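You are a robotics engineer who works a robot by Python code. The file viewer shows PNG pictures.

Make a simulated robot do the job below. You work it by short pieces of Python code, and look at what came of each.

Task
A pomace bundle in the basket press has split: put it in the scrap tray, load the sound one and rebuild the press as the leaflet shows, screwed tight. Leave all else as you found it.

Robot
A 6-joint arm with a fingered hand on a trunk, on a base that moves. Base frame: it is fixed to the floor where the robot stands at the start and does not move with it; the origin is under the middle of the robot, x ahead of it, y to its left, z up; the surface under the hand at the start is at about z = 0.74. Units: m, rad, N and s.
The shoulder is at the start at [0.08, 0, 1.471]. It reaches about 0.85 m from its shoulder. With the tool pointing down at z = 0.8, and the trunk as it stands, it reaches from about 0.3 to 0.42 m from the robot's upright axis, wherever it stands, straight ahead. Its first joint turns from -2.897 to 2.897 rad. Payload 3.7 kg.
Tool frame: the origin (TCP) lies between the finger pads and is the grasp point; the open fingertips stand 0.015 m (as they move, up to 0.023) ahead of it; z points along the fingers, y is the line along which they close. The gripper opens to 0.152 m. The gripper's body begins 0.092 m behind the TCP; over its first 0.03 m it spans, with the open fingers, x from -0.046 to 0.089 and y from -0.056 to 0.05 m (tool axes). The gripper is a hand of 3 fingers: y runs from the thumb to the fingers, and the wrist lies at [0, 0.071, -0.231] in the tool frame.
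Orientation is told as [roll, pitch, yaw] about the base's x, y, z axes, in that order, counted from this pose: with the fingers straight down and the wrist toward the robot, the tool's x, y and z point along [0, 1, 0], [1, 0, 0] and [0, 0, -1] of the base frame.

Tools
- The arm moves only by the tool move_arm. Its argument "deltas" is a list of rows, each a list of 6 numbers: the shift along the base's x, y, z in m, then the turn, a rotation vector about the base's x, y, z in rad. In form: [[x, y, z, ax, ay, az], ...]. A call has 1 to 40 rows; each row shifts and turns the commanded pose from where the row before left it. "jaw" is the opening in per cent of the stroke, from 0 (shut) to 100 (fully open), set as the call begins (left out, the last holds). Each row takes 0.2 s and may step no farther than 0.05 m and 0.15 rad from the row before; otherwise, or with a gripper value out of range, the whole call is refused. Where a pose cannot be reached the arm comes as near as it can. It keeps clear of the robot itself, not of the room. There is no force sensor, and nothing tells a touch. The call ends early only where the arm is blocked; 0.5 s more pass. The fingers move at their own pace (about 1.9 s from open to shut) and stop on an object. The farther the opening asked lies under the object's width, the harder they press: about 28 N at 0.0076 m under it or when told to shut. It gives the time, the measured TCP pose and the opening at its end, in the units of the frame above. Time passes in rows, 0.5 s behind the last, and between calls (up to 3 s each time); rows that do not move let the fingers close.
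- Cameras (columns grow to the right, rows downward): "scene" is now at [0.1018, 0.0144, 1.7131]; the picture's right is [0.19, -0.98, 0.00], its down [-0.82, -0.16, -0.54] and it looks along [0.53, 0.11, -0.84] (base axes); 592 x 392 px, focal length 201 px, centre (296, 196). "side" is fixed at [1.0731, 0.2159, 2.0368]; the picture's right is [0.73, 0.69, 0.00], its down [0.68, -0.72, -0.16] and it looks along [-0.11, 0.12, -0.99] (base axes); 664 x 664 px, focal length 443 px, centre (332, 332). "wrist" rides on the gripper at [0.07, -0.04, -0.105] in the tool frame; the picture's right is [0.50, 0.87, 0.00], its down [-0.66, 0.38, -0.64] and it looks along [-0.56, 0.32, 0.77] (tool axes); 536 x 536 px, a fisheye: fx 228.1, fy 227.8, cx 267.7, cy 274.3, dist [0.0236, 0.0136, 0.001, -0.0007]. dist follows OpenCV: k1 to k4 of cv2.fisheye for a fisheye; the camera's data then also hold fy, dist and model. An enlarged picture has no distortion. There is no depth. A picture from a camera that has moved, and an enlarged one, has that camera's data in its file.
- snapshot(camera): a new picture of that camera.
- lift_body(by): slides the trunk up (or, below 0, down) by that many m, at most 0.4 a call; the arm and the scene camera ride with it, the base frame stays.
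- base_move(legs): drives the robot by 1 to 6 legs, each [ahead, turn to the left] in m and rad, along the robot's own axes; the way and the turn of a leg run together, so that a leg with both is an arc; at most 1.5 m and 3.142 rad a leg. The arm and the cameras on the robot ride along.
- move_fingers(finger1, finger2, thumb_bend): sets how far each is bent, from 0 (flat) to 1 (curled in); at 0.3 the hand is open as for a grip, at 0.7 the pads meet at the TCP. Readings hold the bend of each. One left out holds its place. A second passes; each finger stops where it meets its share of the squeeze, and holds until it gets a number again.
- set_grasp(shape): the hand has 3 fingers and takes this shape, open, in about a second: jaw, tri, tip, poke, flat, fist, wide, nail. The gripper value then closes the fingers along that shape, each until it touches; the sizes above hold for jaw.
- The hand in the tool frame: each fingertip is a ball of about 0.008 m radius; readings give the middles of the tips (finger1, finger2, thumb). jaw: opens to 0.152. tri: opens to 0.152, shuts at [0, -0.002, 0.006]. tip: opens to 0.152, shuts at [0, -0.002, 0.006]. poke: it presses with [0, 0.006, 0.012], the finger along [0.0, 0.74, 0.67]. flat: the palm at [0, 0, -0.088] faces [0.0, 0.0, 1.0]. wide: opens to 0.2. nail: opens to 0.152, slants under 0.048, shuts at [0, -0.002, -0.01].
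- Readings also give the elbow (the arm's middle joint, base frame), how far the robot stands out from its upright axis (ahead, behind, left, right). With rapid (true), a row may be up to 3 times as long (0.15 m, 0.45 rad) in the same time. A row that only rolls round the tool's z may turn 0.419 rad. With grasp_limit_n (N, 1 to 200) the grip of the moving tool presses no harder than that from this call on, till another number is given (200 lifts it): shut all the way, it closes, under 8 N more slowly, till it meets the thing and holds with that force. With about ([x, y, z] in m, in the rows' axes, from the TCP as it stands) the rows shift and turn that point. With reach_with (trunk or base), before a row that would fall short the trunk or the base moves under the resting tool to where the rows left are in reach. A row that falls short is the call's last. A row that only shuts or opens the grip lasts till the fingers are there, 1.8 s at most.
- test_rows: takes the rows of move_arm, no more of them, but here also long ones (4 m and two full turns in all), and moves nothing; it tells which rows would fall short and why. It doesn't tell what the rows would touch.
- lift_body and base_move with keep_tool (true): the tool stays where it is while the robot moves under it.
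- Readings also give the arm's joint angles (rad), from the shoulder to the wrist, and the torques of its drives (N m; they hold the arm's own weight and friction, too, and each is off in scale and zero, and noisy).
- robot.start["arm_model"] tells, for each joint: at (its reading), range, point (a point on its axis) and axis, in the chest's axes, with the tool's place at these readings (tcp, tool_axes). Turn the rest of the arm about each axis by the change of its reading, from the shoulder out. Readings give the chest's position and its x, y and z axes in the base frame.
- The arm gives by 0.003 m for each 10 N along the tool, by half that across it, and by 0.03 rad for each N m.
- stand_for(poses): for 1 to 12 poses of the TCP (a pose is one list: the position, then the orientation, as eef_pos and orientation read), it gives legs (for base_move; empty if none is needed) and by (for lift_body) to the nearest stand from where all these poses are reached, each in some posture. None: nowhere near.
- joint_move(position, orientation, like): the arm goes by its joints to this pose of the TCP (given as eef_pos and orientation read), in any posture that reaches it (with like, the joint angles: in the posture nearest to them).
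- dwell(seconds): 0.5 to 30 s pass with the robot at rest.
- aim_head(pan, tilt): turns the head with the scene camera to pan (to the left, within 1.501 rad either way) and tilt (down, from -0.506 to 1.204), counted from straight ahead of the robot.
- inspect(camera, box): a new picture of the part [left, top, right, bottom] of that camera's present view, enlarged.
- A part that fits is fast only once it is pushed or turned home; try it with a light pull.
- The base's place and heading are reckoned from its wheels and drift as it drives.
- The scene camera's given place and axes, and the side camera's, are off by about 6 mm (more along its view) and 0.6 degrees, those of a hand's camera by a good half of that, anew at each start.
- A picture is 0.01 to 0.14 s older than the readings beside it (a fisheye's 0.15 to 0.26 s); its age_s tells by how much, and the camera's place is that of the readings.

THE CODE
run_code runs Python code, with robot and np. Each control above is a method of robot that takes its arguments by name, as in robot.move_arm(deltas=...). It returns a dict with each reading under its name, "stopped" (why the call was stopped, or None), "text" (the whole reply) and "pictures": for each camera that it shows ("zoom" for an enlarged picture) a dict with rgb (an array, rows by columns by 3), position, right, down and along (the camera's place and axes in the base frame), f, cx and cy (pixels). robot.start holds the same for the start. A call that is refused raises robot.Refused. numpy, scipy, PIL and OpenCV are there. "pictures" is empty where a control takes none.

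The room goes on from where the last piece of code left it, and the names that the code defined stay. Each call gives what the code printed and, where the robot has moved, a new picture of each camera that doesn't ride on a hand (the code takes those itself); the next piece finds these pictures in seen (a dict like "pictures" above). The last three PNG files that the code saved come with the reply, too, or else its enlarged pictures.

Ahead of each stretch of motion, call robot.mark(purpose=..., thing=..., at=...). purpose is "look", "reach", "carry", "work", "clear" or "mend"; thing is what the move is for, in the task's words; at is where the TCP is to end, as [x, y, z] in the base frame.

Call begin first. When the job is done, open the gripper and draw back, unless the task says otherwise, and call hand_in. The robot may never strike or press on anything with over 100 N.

Request:
begin()

```text
The code runs in /workdir/runs/start0.
time_s: 0.0
eef_pos: [0.4006, 0.2975, 0.9267]
orientation: [0.0, -0.001, 0.001]
grip_width: 0.1517
shape: jaw
bend: [0.3, 0.3, 0.3]
fingertips: [[0.0725, 0.0424, 0.0054], [-0.0734, 0.0422, 0.0059], [0.0, -0.0838, 0.0062]]
joint angles: [-0.649, 0.658, 0.0, 0.794, 0.442, -2.002, 0.721]
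joint torques: [0.58, 16.39, -0.44, 5.6, 0.4, -0.47, -0.14]
elbow: [0.268, 0.144, 1.2237]
trunk travel left (down, up): [-0.831, 0.009]
robot x, y, heading: [-0.0003, 0.003, -0.003]
stands out: [0.535, 0.268, 0.393, 0.304]
chest position: [-0.0008, 0.0005, 1.4701]
chest axes: [[1.0, 0.0, 0.0], [0.0, 1.0, -0.0001], [0.0, 0.0001, 1.0]]
head pan, tilt: [0.195, 0.995]
at 0 s; pictures: scene, side
```

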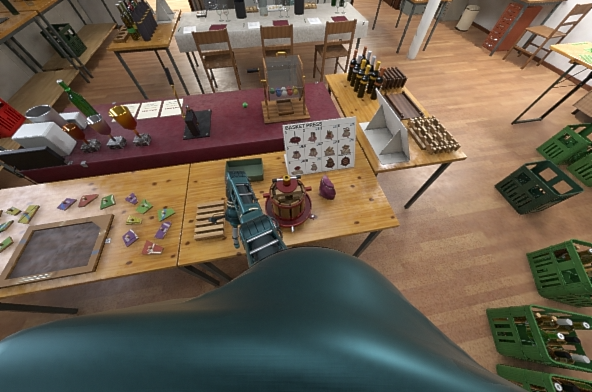

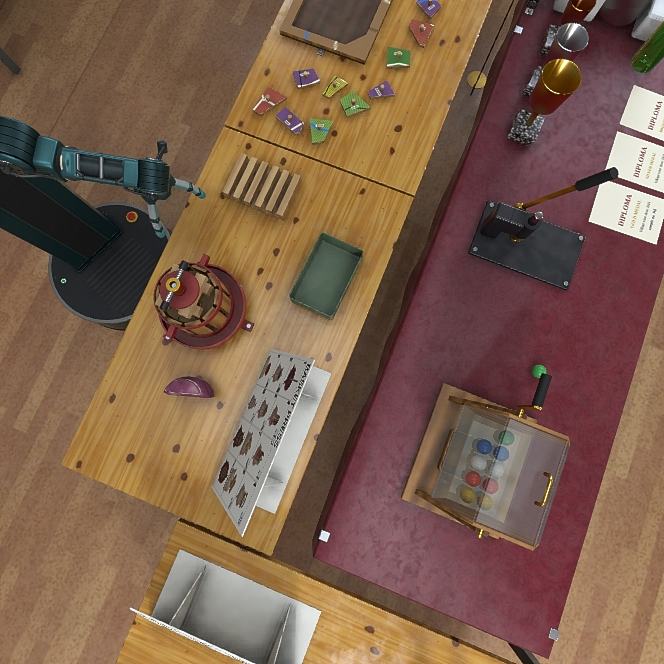

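```python
from PIL import Image
import json
print(robot.start.keys())
print(robot.start['arm_model'])
def save(p,name,scale=1):
    im=Image.fromarray(p['rgb'])
    if scale!=1: im=im.resize((int(im.width*scale),int(im.height*scale)),Image.LANCZOS)
    im.save(name)
r=robot.inspect(camera='scene',box=[278,110,364,182]); z1=r['pictures']['zoom']; print(z1['rgb'].shape); save(z1,'a.png')
r=robot.inspect(camera='scene',box=[250,160,345,245]); z2=r['pictures']['zoom']; save(z2,'b.png')
r=robot.inspect(camera='side',box=[140,240,265,365]); z3=r['pictures']['zoom']; save(z3,'c.png')
print({k:v for k,v in z3.items() if k!='rgb'})
```

```text
dict_keys(['stopped', 'text', 'time_s', 'eef_pos', 'orientation', 'grip_width', 'shape', 'bend', 'fingertips', 'joint angles', 'joint torques', 'elbow', 'trunk travel left (down, up)', 'robot x, y, heading', 'stands out', 'chest position', 'chest axes', 'head pan, tilt', 'pictures', 'arm_model'])
{'at': [-0.64856, 0.65851, 0.0, 0.7943, 0.44157, -2.00259, 0.72134], 'range': [[-2.86234, 2.86234], [-1.15192, 2.16421], [0.0, 0.0], [0.03491, 2.56563], [-2.86234, 2.86234], [-2.00713, 0.95993], [-3.00197, 3.00197]], 'point': [[0.08, -0.0002, 0.0983], [0.08, -0.0002, 0.0001], [0.1299, 0.0377, -0.0809], [0.2685, 0.1428, -0.2484], [0.3315, 0.1905, -0.2931], [0.4723, 0.2973, -0.314], [0.4274, 0.2973, -0.3677]], 'axis': [[0.0, 0.0001, -1.0], [0.604, -0.797, -0.0001], [0.0, 0.0, 0.0], [0.604, -0.797, -0.0001], [0.7914, 0.5998, -0.1177], [0.5059, -0.7509, -0.4245], [-0.6427, 0.0001, -0.7661]], 'slides': [False, False, False, False, False, False, False], 'tcp': [0.4017, 0.2973, -0.5446], 'tool_axes': [[0.0, 1.0, 0.0], [1.0, 0.0, 0.0001], [0.0001, 0.0, -1.0]]}
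(392, 592, 3)
{'position': array([1.0731, 0.2159, 2.0368]), 'right': array([0.7252, 0.6885, 0.    ]), 'down': array([ 0.6796, -0.7159, -0.16  ]), 'along': array([-0.1102,  0.1161, -0.9871]), 'f': 2352.9, 'cx': 1019.9, 'cy': 488.7, 'age_s': 0.038}
at 0 s; pictures: a.png, b.png, c.png
```

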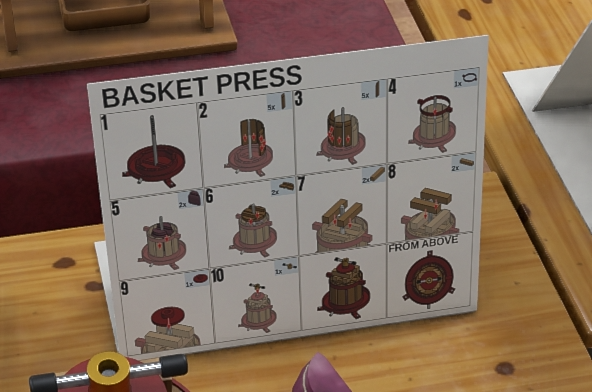

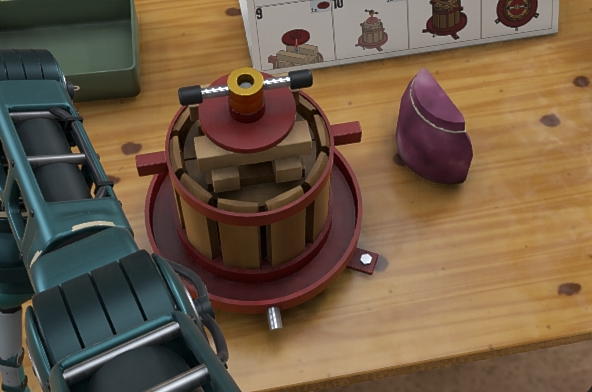

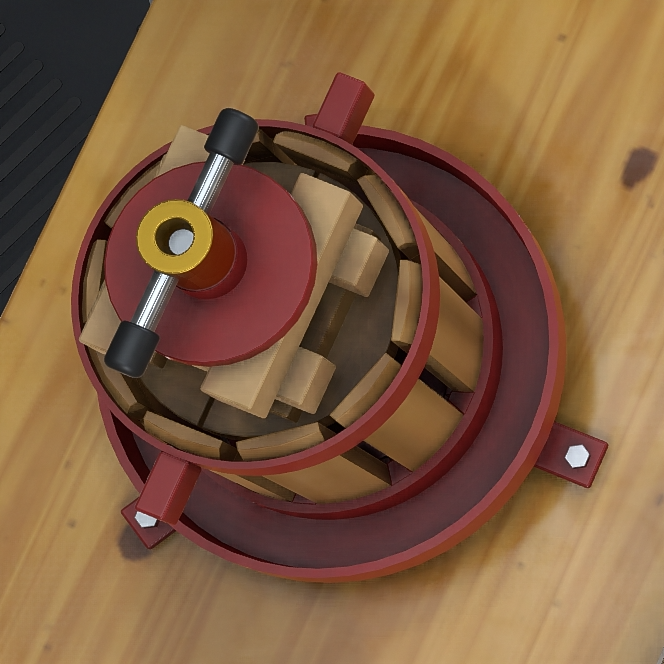

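```python
def zoom(cam,box,name=None,scale=1):
    r=robot.inspect(camera=cam,box=list(box)); z=r['pictures']['zoom']
    if name: save(z,name,scale)
    return z
zoom('scene',[283,124,323,150],'a.png',2)
zoom('scene',[318,118,358,145],'b.png',2)
zoom('scene',[285,141,325,168],'c.png',2)
```

```text
at 0 s; pictures: a.png, b.png, c.png
```

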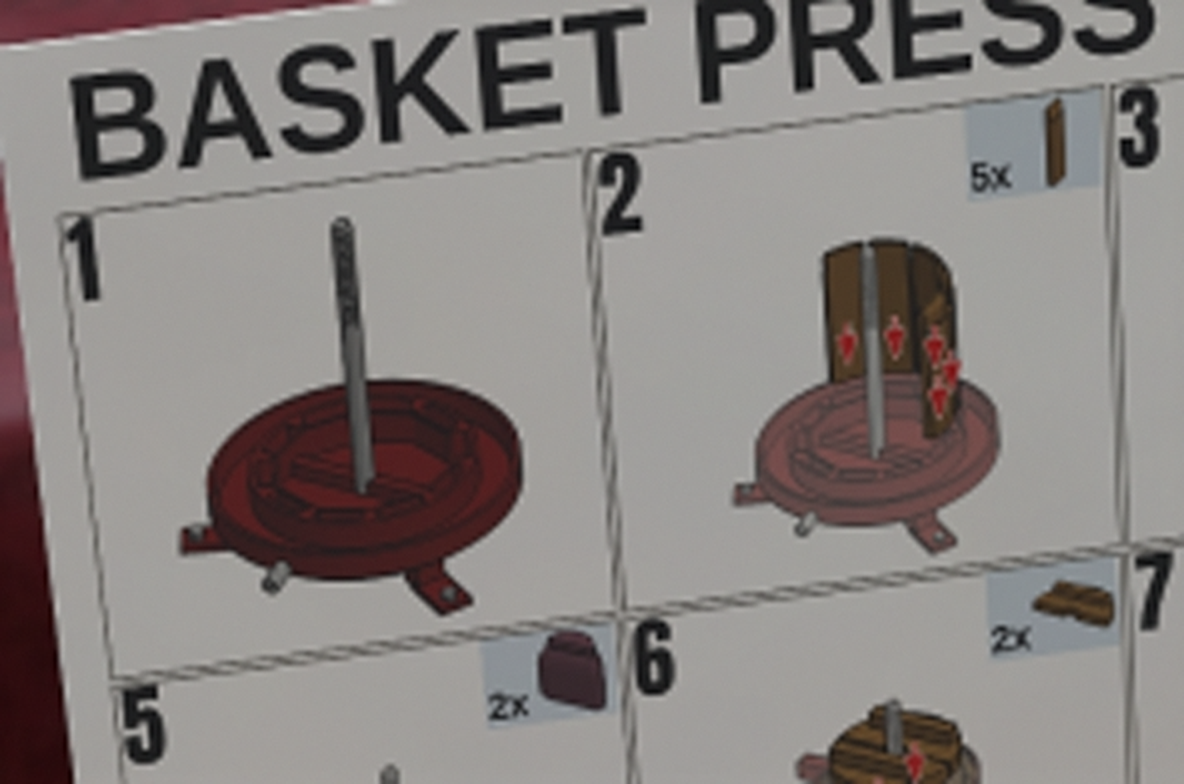

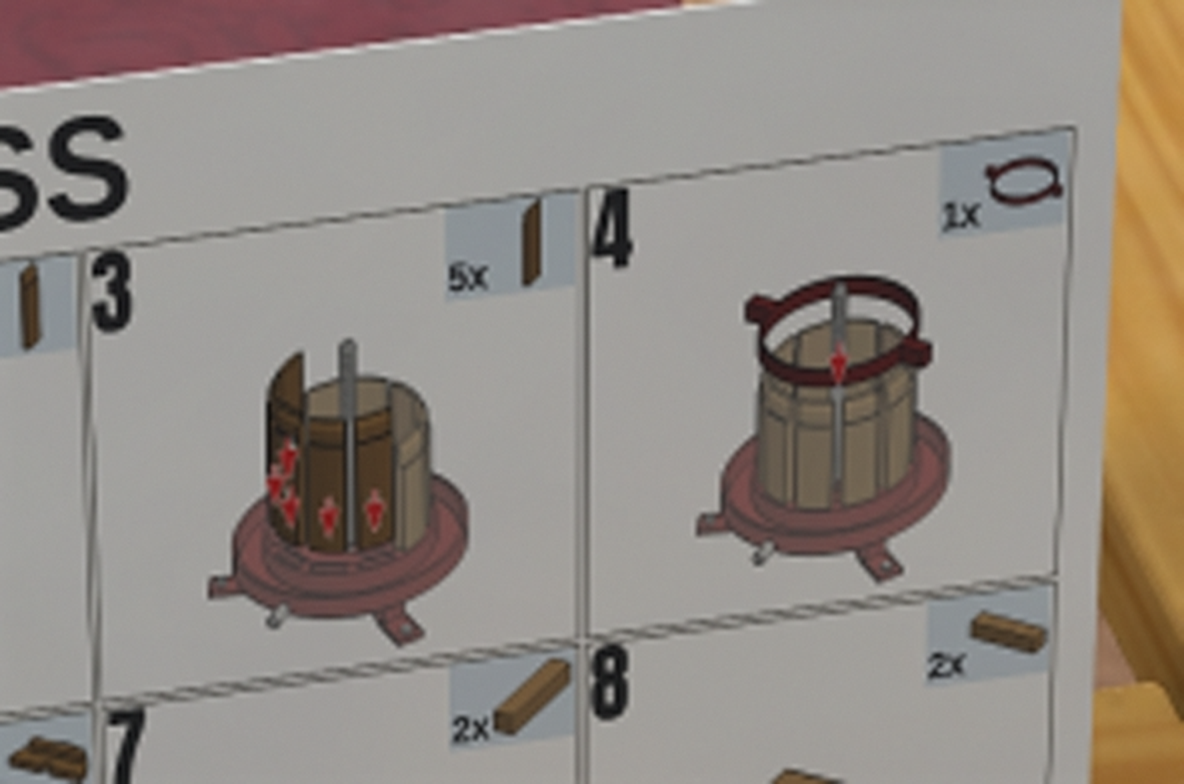

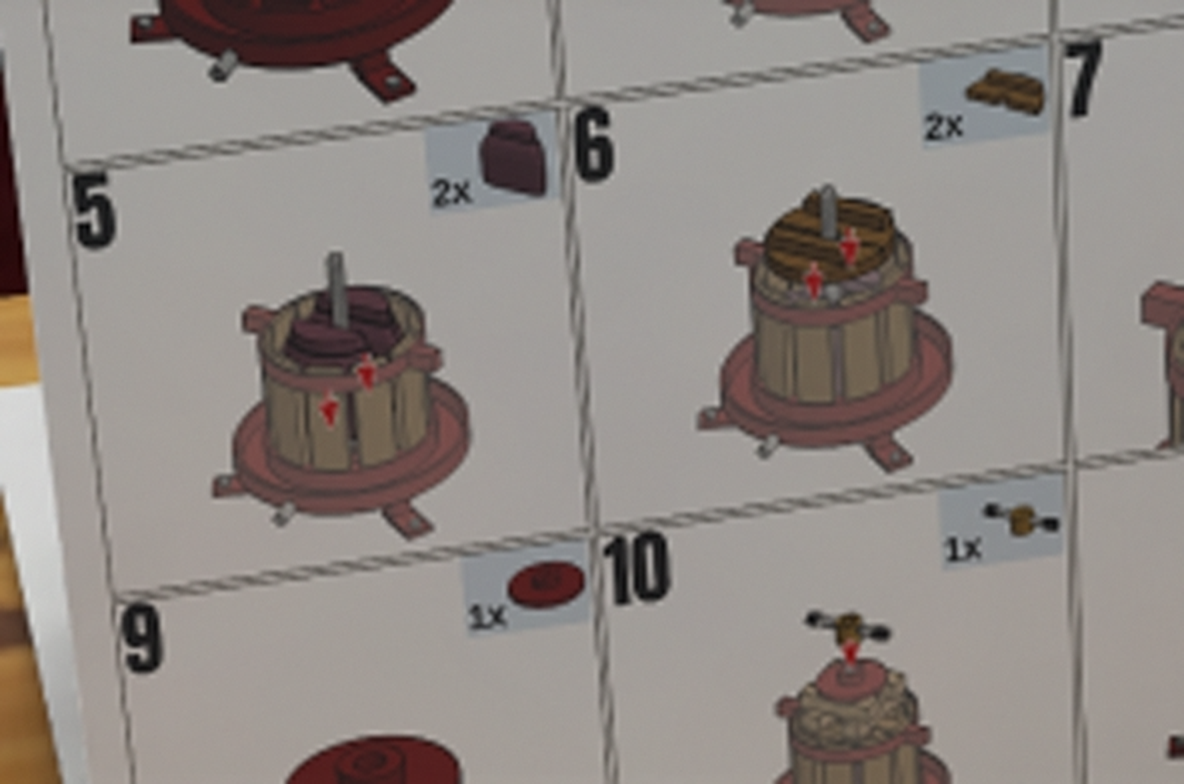

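```python
zoom('scene',[318,135,358,162],'a.png',2)
zoom('scene',[286,153,326,180],'b.png',2)
zoom('scene',[318,149,358,176],'c.png',2)
```

```text
at 0 s; pictures: a.png, b.png, c.png
```

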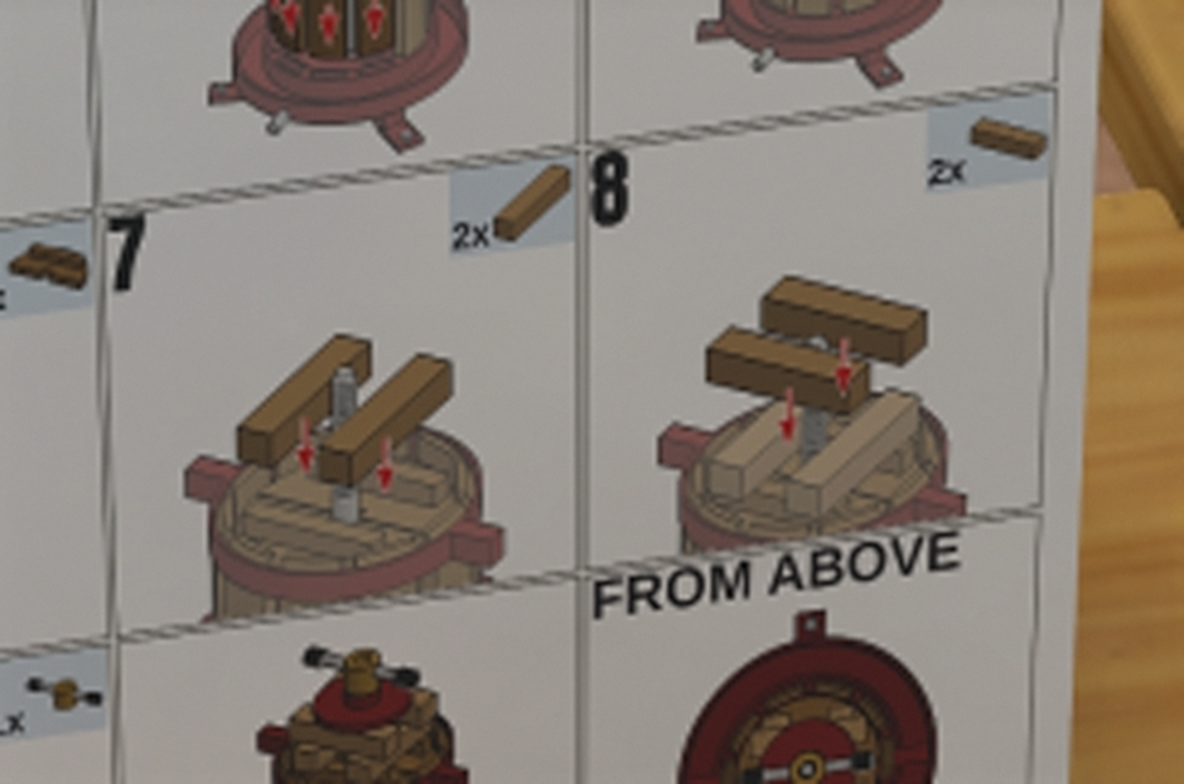

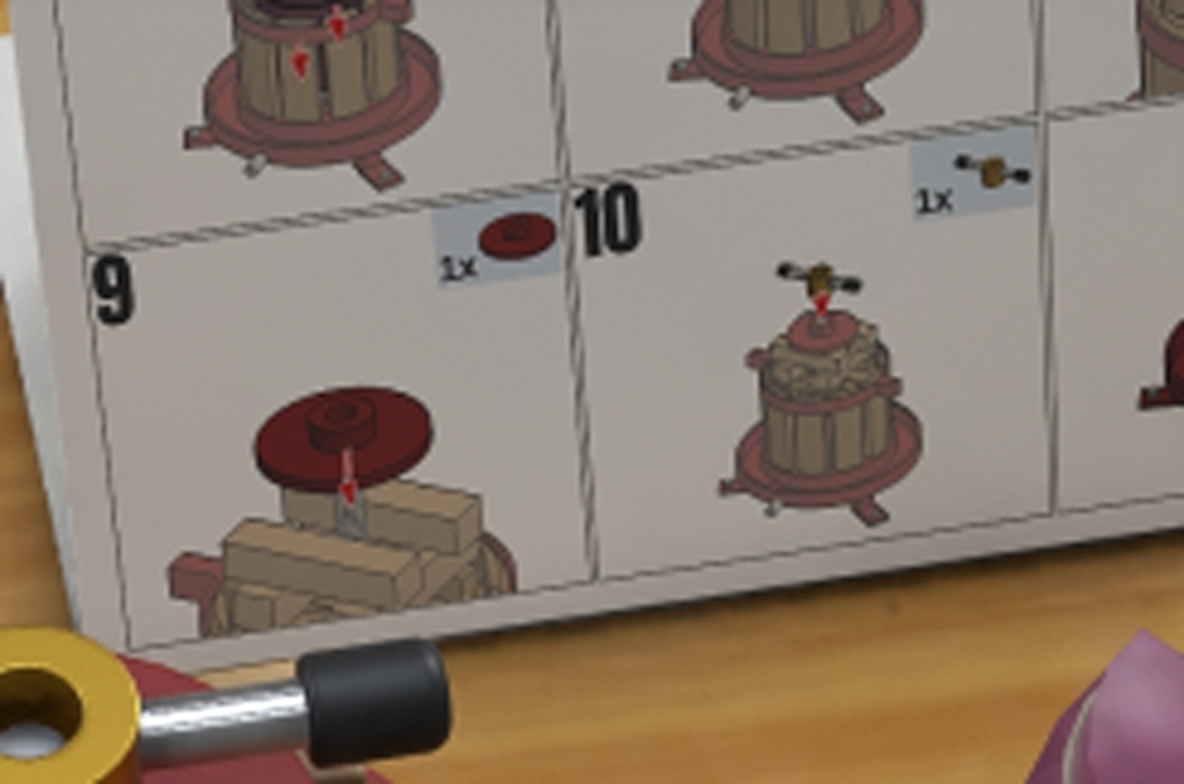

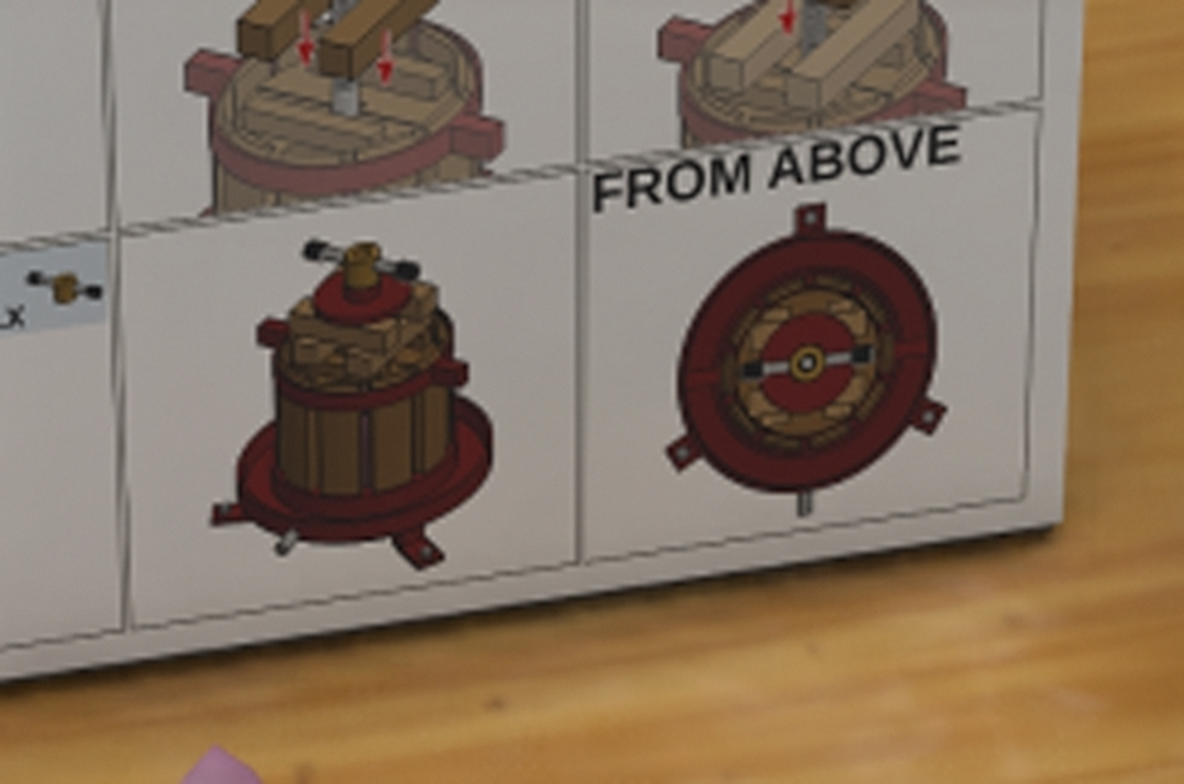

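```python
zoom('side',[130,120,400,420],'a.png',1.5)
zoom('side',[150,350,230,430],'b.png',1)
zoom('scene',[170,150,350,270],'c.png',2)
```

```text
at 0 s; pictures: a.png, b.png, c.png
```

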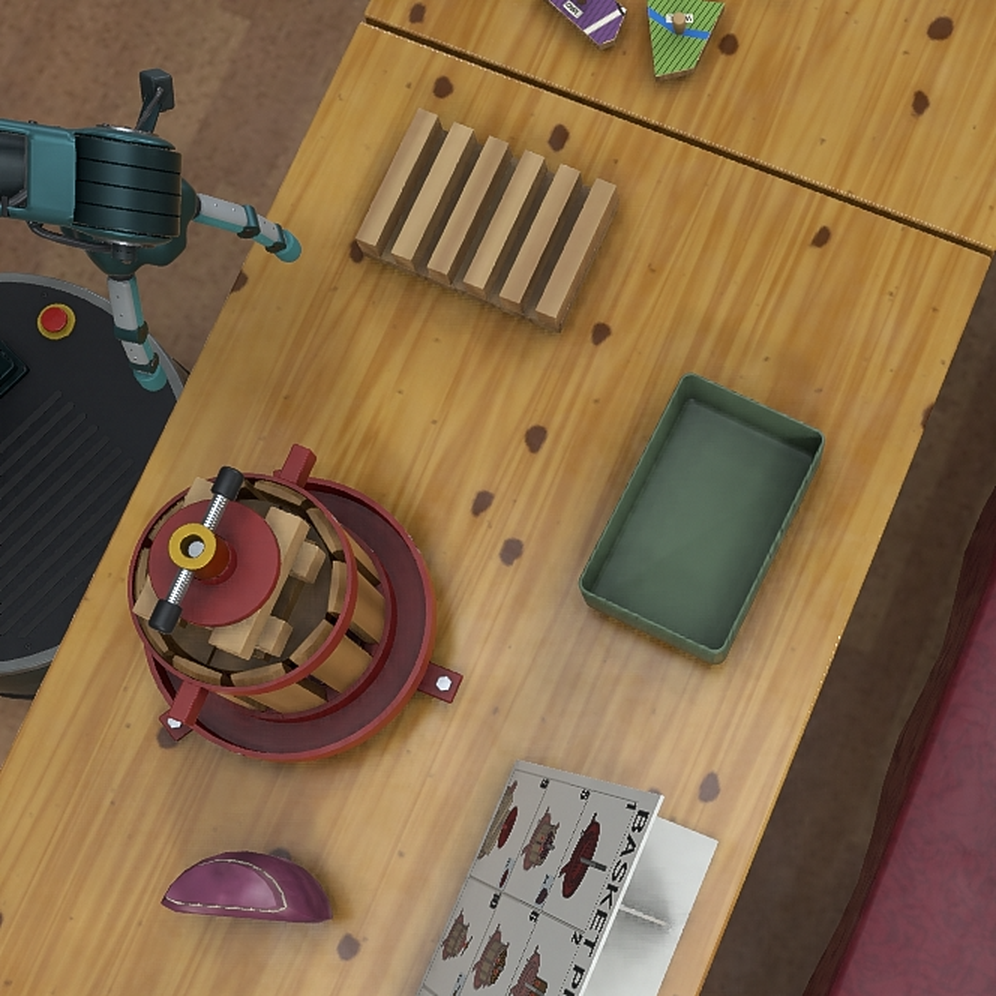

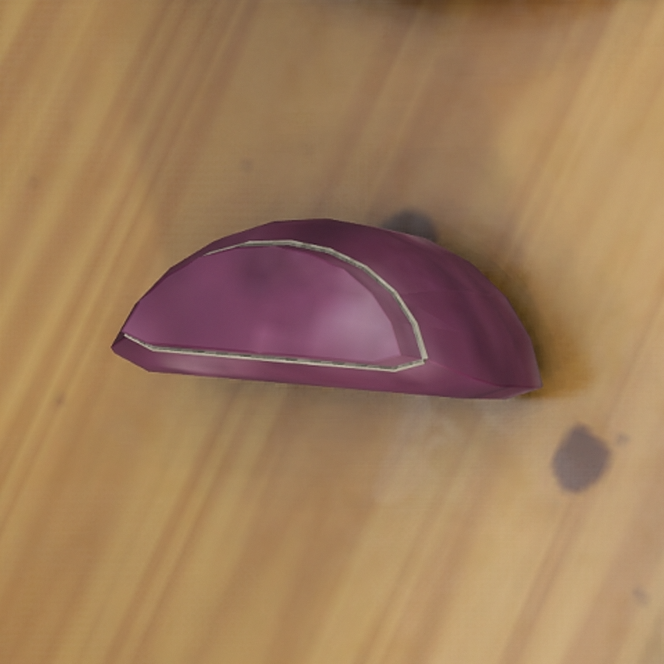

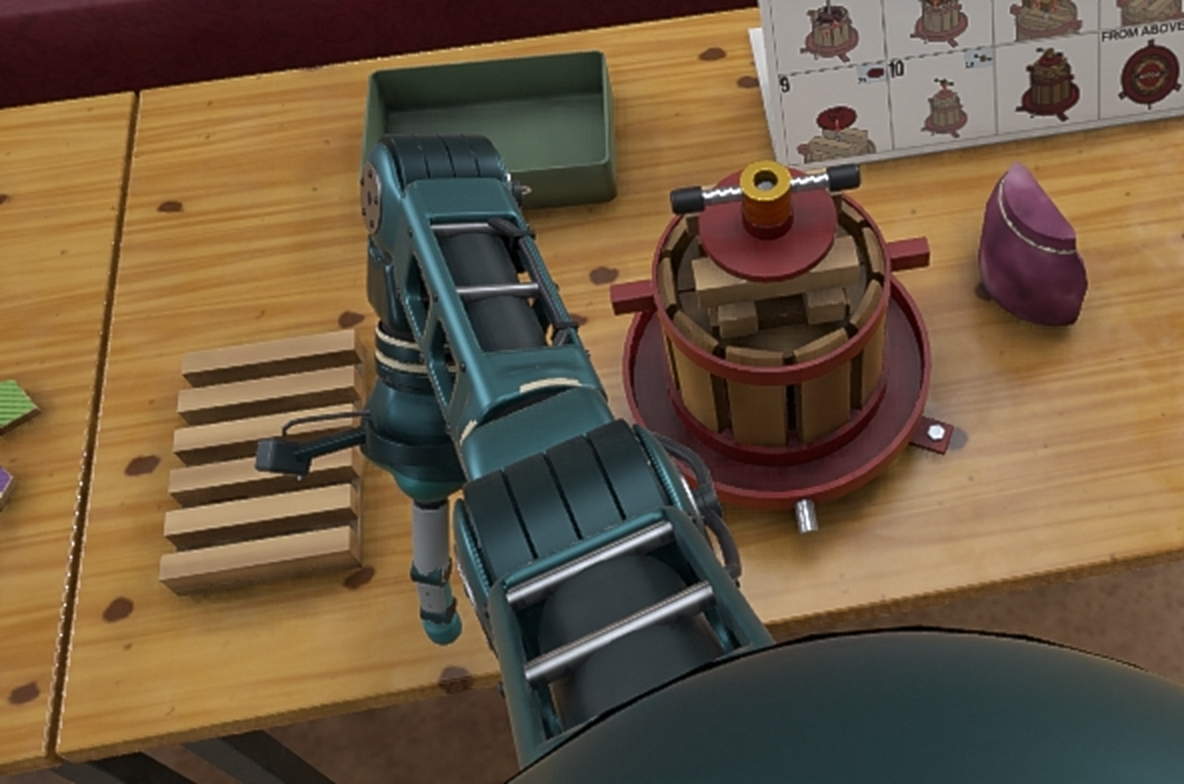

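```python
import cv2
from scipy.spatial.transform import Rotation as Rot
np.set_printoptions(precision=4,suppress=True,linewidth=150)
def ray(p,u,v):
    if p.get('model')=='fisheye' or ('dist' in p and p['dist'] is not None and len(p['dist'])==4):
        K=np.array([[p['f'],0,p['cx']],[0,p.get('fy',p['f']),p['cy']],[0,0,1.]])
        x,y=cv2.fisheye.undistortPoints(np.array([[[u,v]]],float),K,np.array(p['dist'],float))[0,0]
    else:
        x=(u-p['cx'])/p['f']; y=(v-p['cy'])/p['f']
    d=np.array(p['right'])*x+np.array(p['down'])*y+np.array(p['along'])
    return np.array(p['position'],float),d/np.linalg.norm(d)
def onz(p,u,v,z):
    o,d=ray(p,u,v); return o+d*(z-o[2])/d[2]
def tri(*obs):
    A=np.zeros((3,3));b=np.zeros(3);rs=[]
    for p,u,v in obs:
        o,d=ray(p,u,v);M=np.eye(3)-np.outer(d,d);A+=M;b+=M@o;rs.append((o,M))
    X=np.linalg.solve(A,b)
    return X,[round(float(np.linalg.norm(M@(X-o))),4) for o,M in rs]
def proj(p,X):
    X=np.atleast_2d(X)-np.array(p['position'])
    c=np.stack([X@np.array(p['right']),X@np.array(p['down']),X@np.array(p['along'])],1)
    if 'dist' in p and p['dist'] is not None and len(p['dist'])==4:
        r=np.hypot(c[:,0],c[:,1]);th=np.arctan2(r,c[:,2]);k=p['dist']
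        td=th*(1+k[0]*th**2+k[1]*th**4+k[2]*th**6+k[3]*th**8)
        return np.stack([p['cx']+p['f']*td*c[:,0]/np.maximum(r,1e-9),p['cy']+p.get('fy',p['f'])*td*c[:,1]/np.maximum(r,1e-9)],1)
    return np.stack([p['cx']+p['f']*c[:,0]/c[:,2],p['cy']+p['f']*c[:,1]/c[:,2]],1)
w0=robot.snapshot(camera='wrist')['pictures']['wrist']; print({k:v for k,v in w0.items() if k!='rgb'})
save(w0,'a.png',1.5)
sA=zoom('scene',[262,170,320,228],'b.png',2); print(sA['rgb'].shape,{k:v for k,v in sA.items() if k!='rgb'})
dA=zoom('side',[148,250,232,334],'c.png',1.5)
```

```text
{'position': array([0.3634, 0.3671, 1.0319]), 'right': array([ 0.8663,  0.4994, -0.0003]), 'down': array([ 0.3827, -0.6635,  0.6429]), 'along': array([ 0.3209, -0.5572, -0.7659]), 'f': 228.1, 'cx': 267.7, 'cy': 274.3, 'fy': 227.8, 'dist': array([ 0.0236,  0.0136,  0.001 , -0.0007]), 'model': 'fisheye', 'age_s': 0.197}
(392, 592, 3) {'position': array([0.1018, 0.0144, 1.7131]), 'right': array([ 0.1945, -0.9809,  0.0001]), 'down': array([-0.8226, -0.1631, -0.5447]), 'along': array([ 0.5343,  0.1058, -0.8387]), 'f': 1356.6, 'cx': 329.8, 'cy': 175.7, 'age_s': 0.021}
at 0 s; pictures: a.png, b.png, c.png
```

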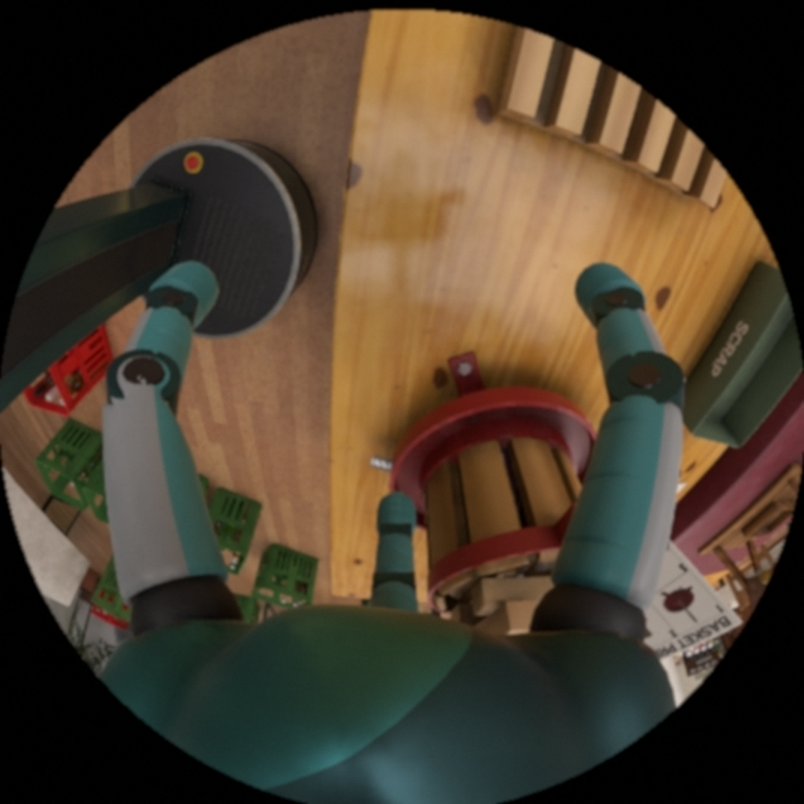

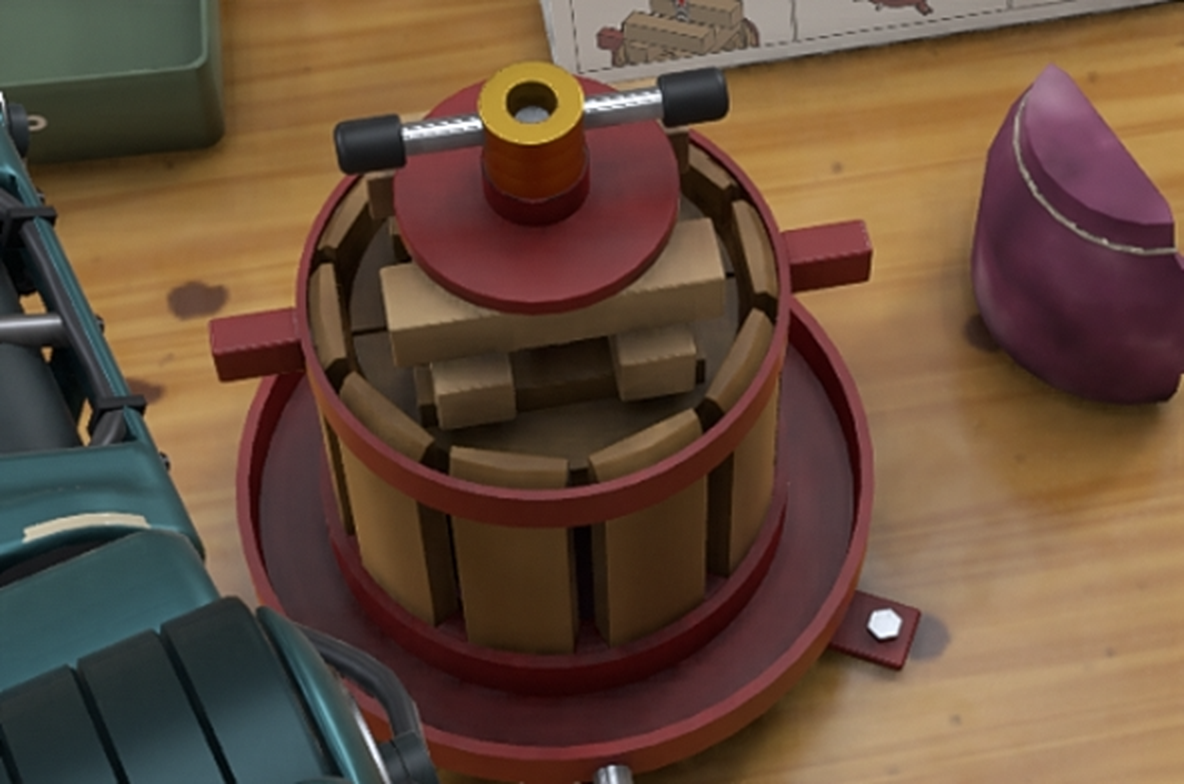

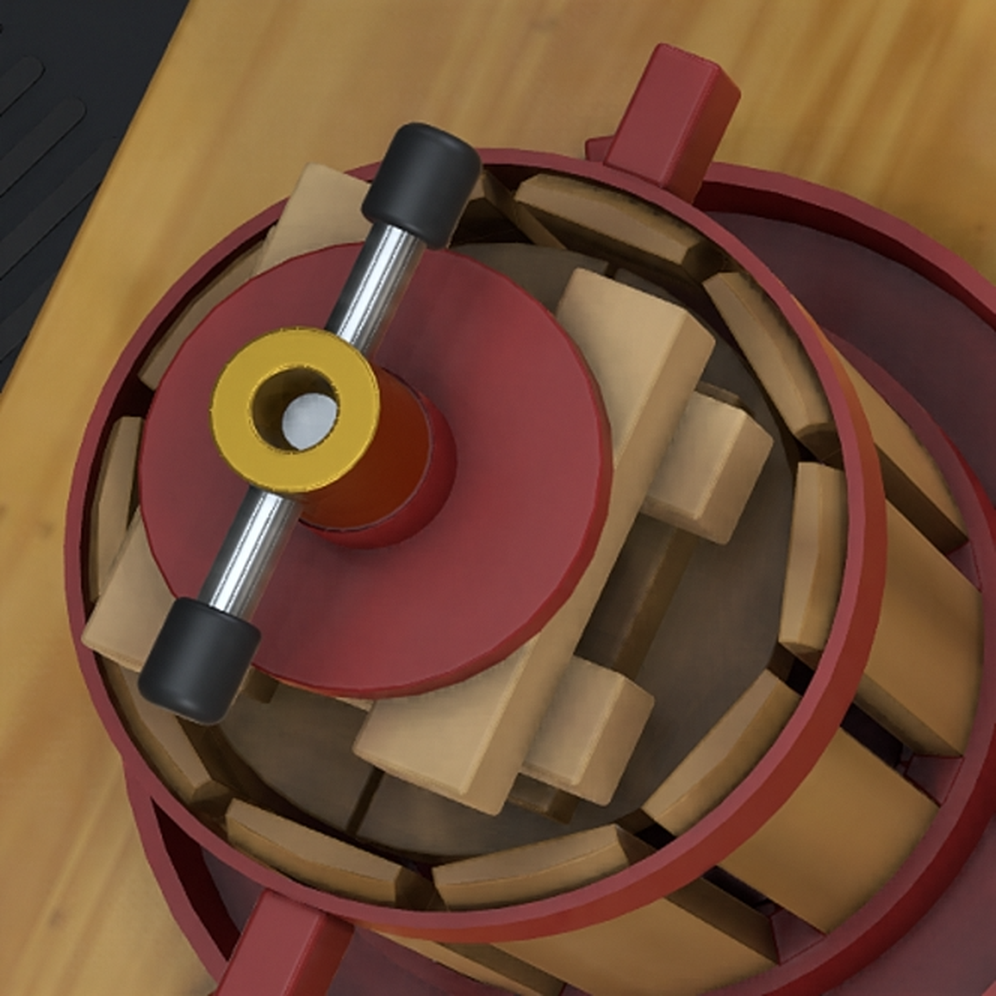

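```python
def T(s,d): return tri((sA,s[0]/2,s[1]/2),(dA,d[0]/1.5,d[1]/1.5))
print('nut top',T((532,103),(295,409)))
print('upper near xmin ymax',T((388,331),(308,164)))
print('upper near xmin ymin',T((723,277),(82,640)))
print('lug ymax top xmin',T((213,349),(660,43)))
print('lug ymax top xmax',T((208,320),(719,63)))
print('disc c',T((536,187),(375,468)))
print('bolt',tri((sA,442,312),(z3,146,518)))
print('knob+',T((369,143),(421,185)))
print('knob-',T((694,95),(199,662)))
for n,(u,v) in dict(a=(575,268),b=(688,311),c=(353,752),d=(474,797),e=(308,164),f=(82,640)).items():
    print(n,onz(dA,u/1.5,v/1.5,0.95))
print(onz(z3,577,456,0.748),onz(z3,146,518,0.748))
print(onz(w0,465/1.5,369/1.5,0.748))
```

```text
nut top (array([0.6162, 0.1586, 1.0371]), [0.0012, 0.0012])
upper near xmin ymax (array([0.556 , 0.1941, 0.9853]), [0.0007, 0.0007])
upper near xmin ymin (array([0.5968, 0.0925, 0.9864]), [0.001, 0.001])
lug ymax top xmin (array([0.5678, 0.264 , 0.9361]), [0.0017, 0.0017])
lug ymax top xmax (array([0.5799, 0.2696, 0.9346]), [0.0018, 0.0018])
disc c (array([0.6165, 0.159 , 0.992 ]), [0.0011, 0.0011])
bolt (array([0.5969, 0.0242, 0.7671]), [0.001, 0.001])
knob+ (array([0.5969, 0.2072, 1.0287]), [0.001, 0.001])
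knob- (array([0.6359, 0.1101, 1.0286]), [0.0011, 0.0011])
a [0.5968 0.2176 0.95  ]
b [0.6212 0.2276 0.95  ]
c [0.6394 0.1121 0.95  ]
d [0.665  0.1231 0.95  ]
e [0.5384 0.194  0.95  ]
f [0.5802 0.0892 0.95  ]
[0.7379 0.2113 0.748 ] [0.5896 0.0224 0.748 ]
[0.5095 0.2399 0.748 ]
at 0 s; pictures: none, as the robot has not moved
```

```python
dH=zoom('side',[110,130,220,240],'a.png',1.5)
sH=zoom('scene',[200,190,280,262],'b.png',2)
wz=zoom('wrist',[0,150,200,450],'c.png',1.5); print({k:v for k,v in wz.items() if k!='rgb'})
R0=np.array([[0,1,0],[1,0,0],[0,0,-1.]]).T
def Rof(o): return Rot.from_euler('xyz',o).as_matrix()@R0
st=robot.start
tips=np.array(st['eef_pos'])+np.array(st['fingertips'])@Rof(st['orientation']).T
print(tips); print(proj(dH,tips)*1.5); print(proj(sH,tips)*2); print(proj(w0,tips)*1.5)
```

```text
{'position': array([0.3634, 0.3671, 1.0319]), 'right': array([ 0.8663,  0.4994, -0.0003]), 'down': array([ 0.3827, -0.6635,  0.6429]), 'along': array([ 0.3209, -0.5572, -0.7659]), 'f': 125.0, 'cx': 267.8, 'cy': 267.8, 'age_s': 0.197}
[[0.4429 0.37   0.9213]
 [0.4429 0.2241 0.9208]
 [0.3168 0.2974 0.9204]]
[[826.0159 613.5354]
 [465.5064 954.0832]
 [357.4502 507.3239]]
[[503.1072 294.4809]
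 [850.9668 359.1005]
 [565.0764 628.9133]]
[[593.7693 295.312 ]
 [397.1478 505.9221]
 [199.9987 295.5257]]
at 0 s; pictures: a.png, b.png, c.png
```

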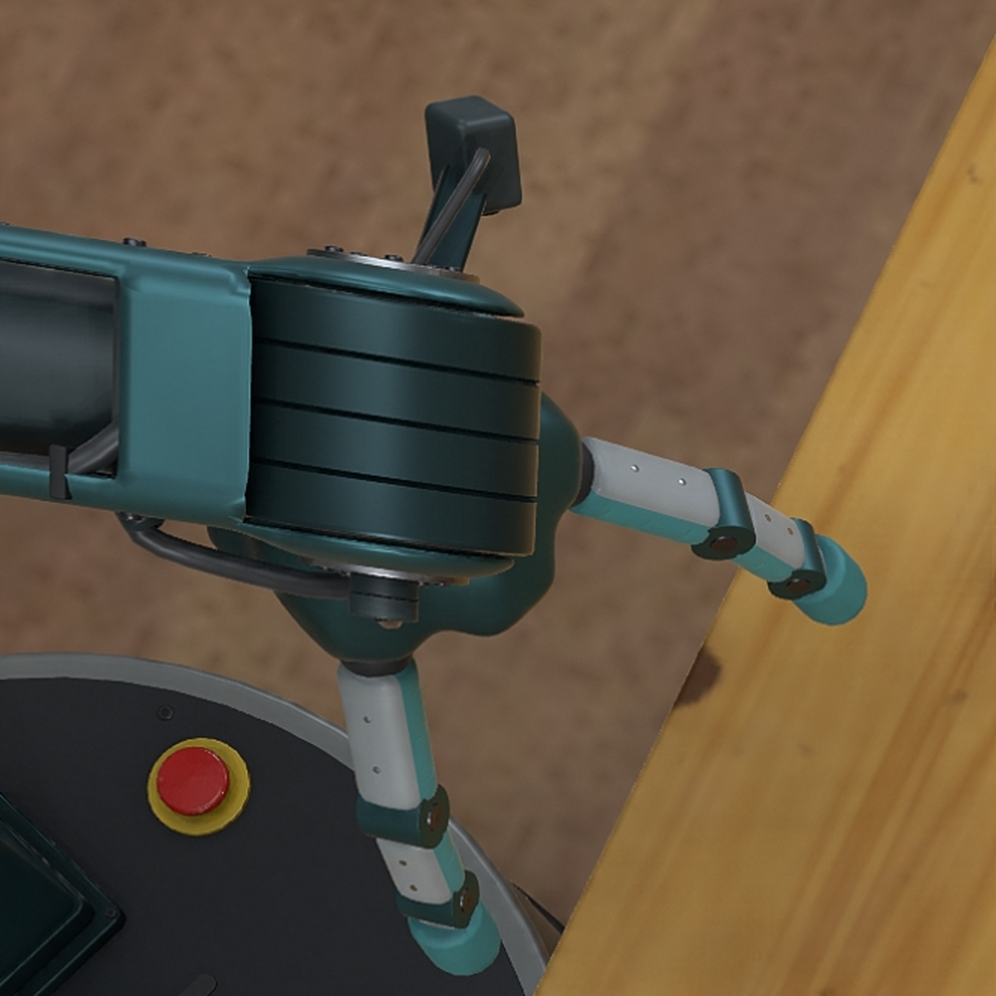

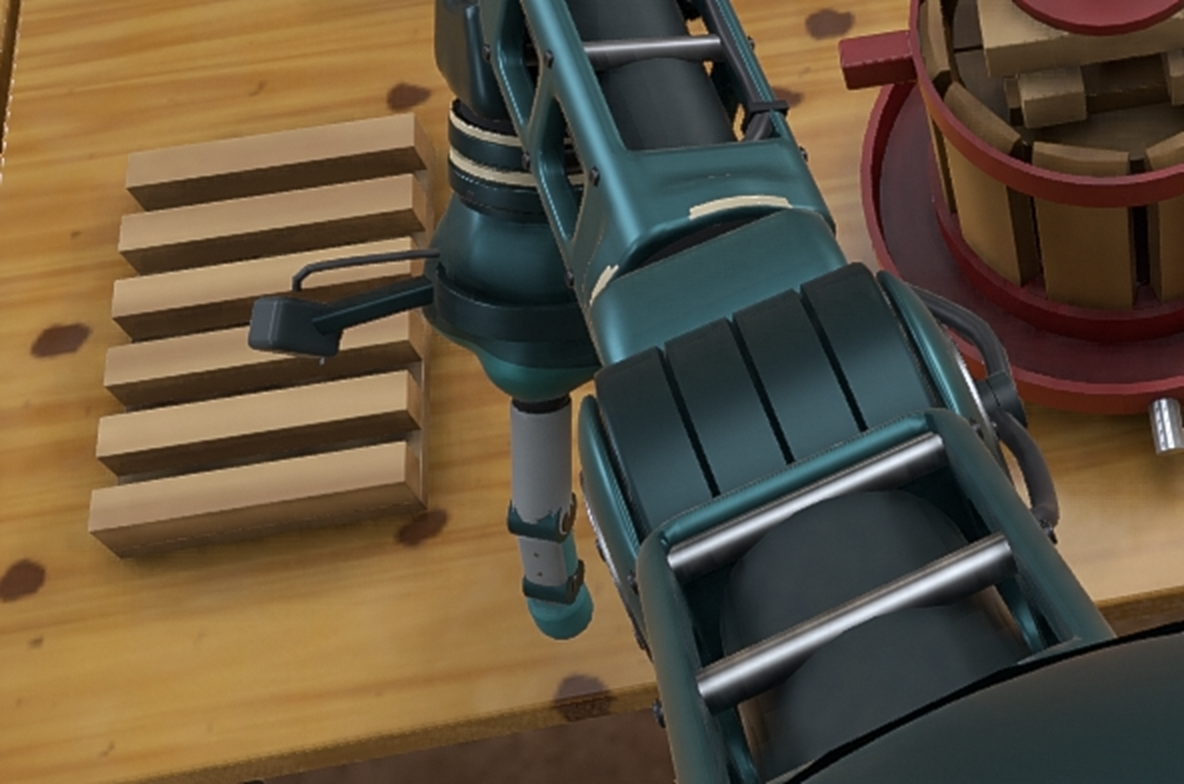

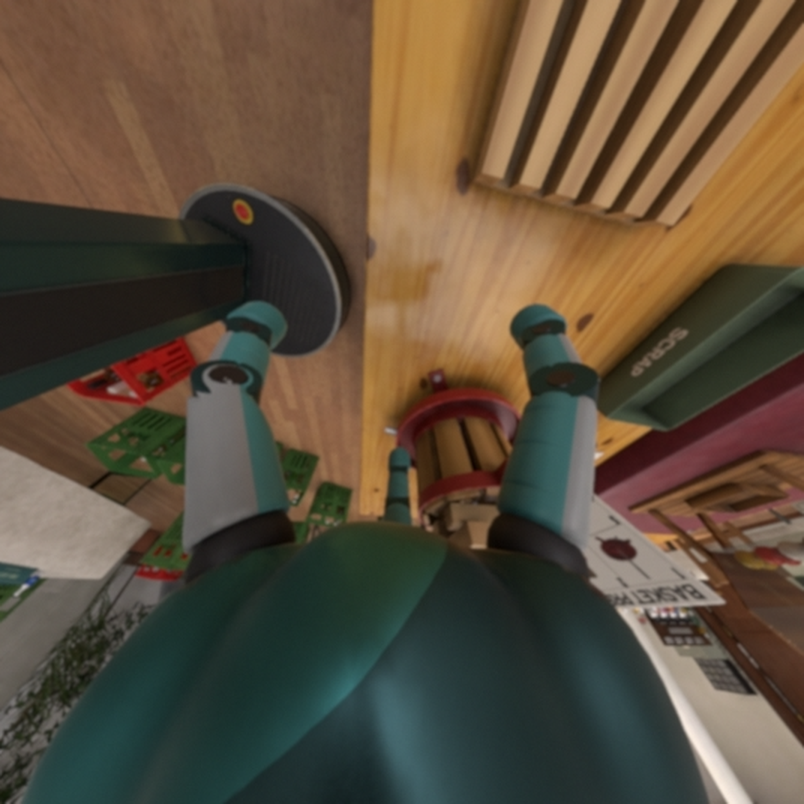

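```python
am=robot.start['arm_model']
AT=np.array(am['at']);PT=np.array(am['point']);AX=np.array(am['axis']);RG=np.array(am['range'])
TCP0=np.array(am['tcp']);RT0=np.array(am['tool_axes']).T
JI=[0,1,3,4,5,6]
def rv(a,t):
    a=a/np.linalg.norm(a);K=np.array([[0,-a[2],a[1]],[a[2],0,-a[0]],[-a[1],a[0],0]]);return np.eye(3)+np.sin(t)*K+(1-np.cos(t))*K@K
def fk(q,full=False):
    R=np.eye(3);t=np.zeros(3);ps=[];axs=[]
    for j in JI:
        ps.append(R@PT[j]+t);axs.append(R@AX[j])
        Rj=rv(AX[j],q[j]-AT[j]);t=t+R@(PT[j]-Rj@PT[j]);R=R@Rj
    if full: return R@TCP0+t,R@RT0,np.array(ps),np.array(axs)
    return R@TCP0+t,R@RT0
SH=np.array([0.08,0,0.]);EL=PT[3];WR=PT[5]
L1=np.linalg.norm(EL-SH);L2=np.linalg.norm(WR-EL)
WT=RT0.T@(WR-TCP0);A7T=RT0.T@AX[6]
def pitch(v): return np.arctan2(np.hypot(v[0],v[1]),-v[2])
al1=pitch(EL-SH)-AT[1];al2=pitch(WR-EL)-AT[1]-AT[3]
print(L1,L2,WT,A7T,al1,al2,pitch(AX[4])-AT[1]-AT[3])
def wrap(a): return (a+np.pi)%(2*np.pi)-np.pi
def ik(p,R):
    # chest frame; returns list of (q,margin)
    w=p+R@WT-SH;D=np.hypot(w[0],w[1]);d=np.linalg.norm(w)
    c=(d*d-L1*L1-L2*L2)/(2*L1*L2)
    if abs(c)>1: return []
    g=np.arccos(c);q=np.zeros(7);q[0]=-np.arctan2(w[1],w[0])
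    p1=np.arctan2(D,-w[2])-np.arctan2(L2*np.sin(g),L1+L2*np.cos(g))
    q[1]=p1-al1;q[3]=p1+g-al2-q[1]
    out=[]
    q[4]=0;q[5]=0;q[6]=0
    _,Rz,ps,ax=fk(q,True)
    e1=ax[3];e2=ax[4];e3=np.cross(e1,e2);B=np.stack([e1,e2,e3],1)
    M=B.T@R@Rz.T@B
    a,b,c_=Rot.from_matrix(M).as_euler('XYX')
    for s in [(a,b,c_),(wrap(a+np.pi),-b,wrap(c_+np.pi))]:
        qq=q.copy();qq[4:]=s
        m=np.minimum(qq-RG[:,0],RG[:,1]-qq)[JI].min()
        out.append((qq,m))
    return out
print(ik(TCP0,RT0))
# table layout from the side camera
sd=robot.start['pictures']['side']
for n,(u,v) in dict(c1=(63,464),c2=(225,127),c3=(414,197),c4=(272,556),rack1=(223,193),rack2=(284,220),rack3=(301,176),rack4=(242,154),tray1=(323,233),tray2=(364,250),tray3=(333,320),tray4=(290,299),bundle=(192,387),leaf1=(271,350),leaf2=(211,482),leaf3=(331,373),leaf4=(275,512)).items():
    print(n,onz(sd,u,v,0.75))
```

```text
0.34296741827759675 0.26402282098333846 [ 0.      0.0706 -0.2306] [ 0.0001 -0.6428  0.766 ] 0.1023155145101855 -0.13310722861815416 8.554032132734868e-06
[(array([-0.6485,  0.6585,  0.    ,  0.7943, -2.7   ,  2.0026, -2.4202]), np.float64(-1.042663329021039)), (array([-0.6485,  0.6585,  0.    ,  0.7943,  0.4416, -2.0026,  0.7214]), np.float64(0.004536670978961155))]
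c1 [ 0.6402 -0.4251  0.75  ]
c2 [0.2275 0.6121 0.75  ]
c3 [0.822  0.8492 0.75  ]
c4 [ 1.2361 -0.1928  0.75  ]
rack1 [0.3837 0.4512 0.75  ]
rack2 [0.5829 0.5184 0.75  ]
rack3 [0.5196 0.6584 0.75  ]
rack4 [0.3331 0.5839 0.75  ]
tray1 [0.6986 0.5705 0.75  ]
tray2 [0.8263 0.6169 0.75  ]
tray3 [0.9068 0.3954 0.75  ]
tray4 [0.7701 0.3533 0.75  ]
bundle [ 0.7472 -0.0275  0.75  ]
leaf1 [0.8368 0.2058 0.75  ]
leaf2 [ 0.9765 -0.1727  0.75  ]
leaf3 [1.0103 0.2779 0.75  ]
leaf4 [ 1.162  -0.1063  0.75  ]
at 0 s; pictures: none, as the robot has not moved
```

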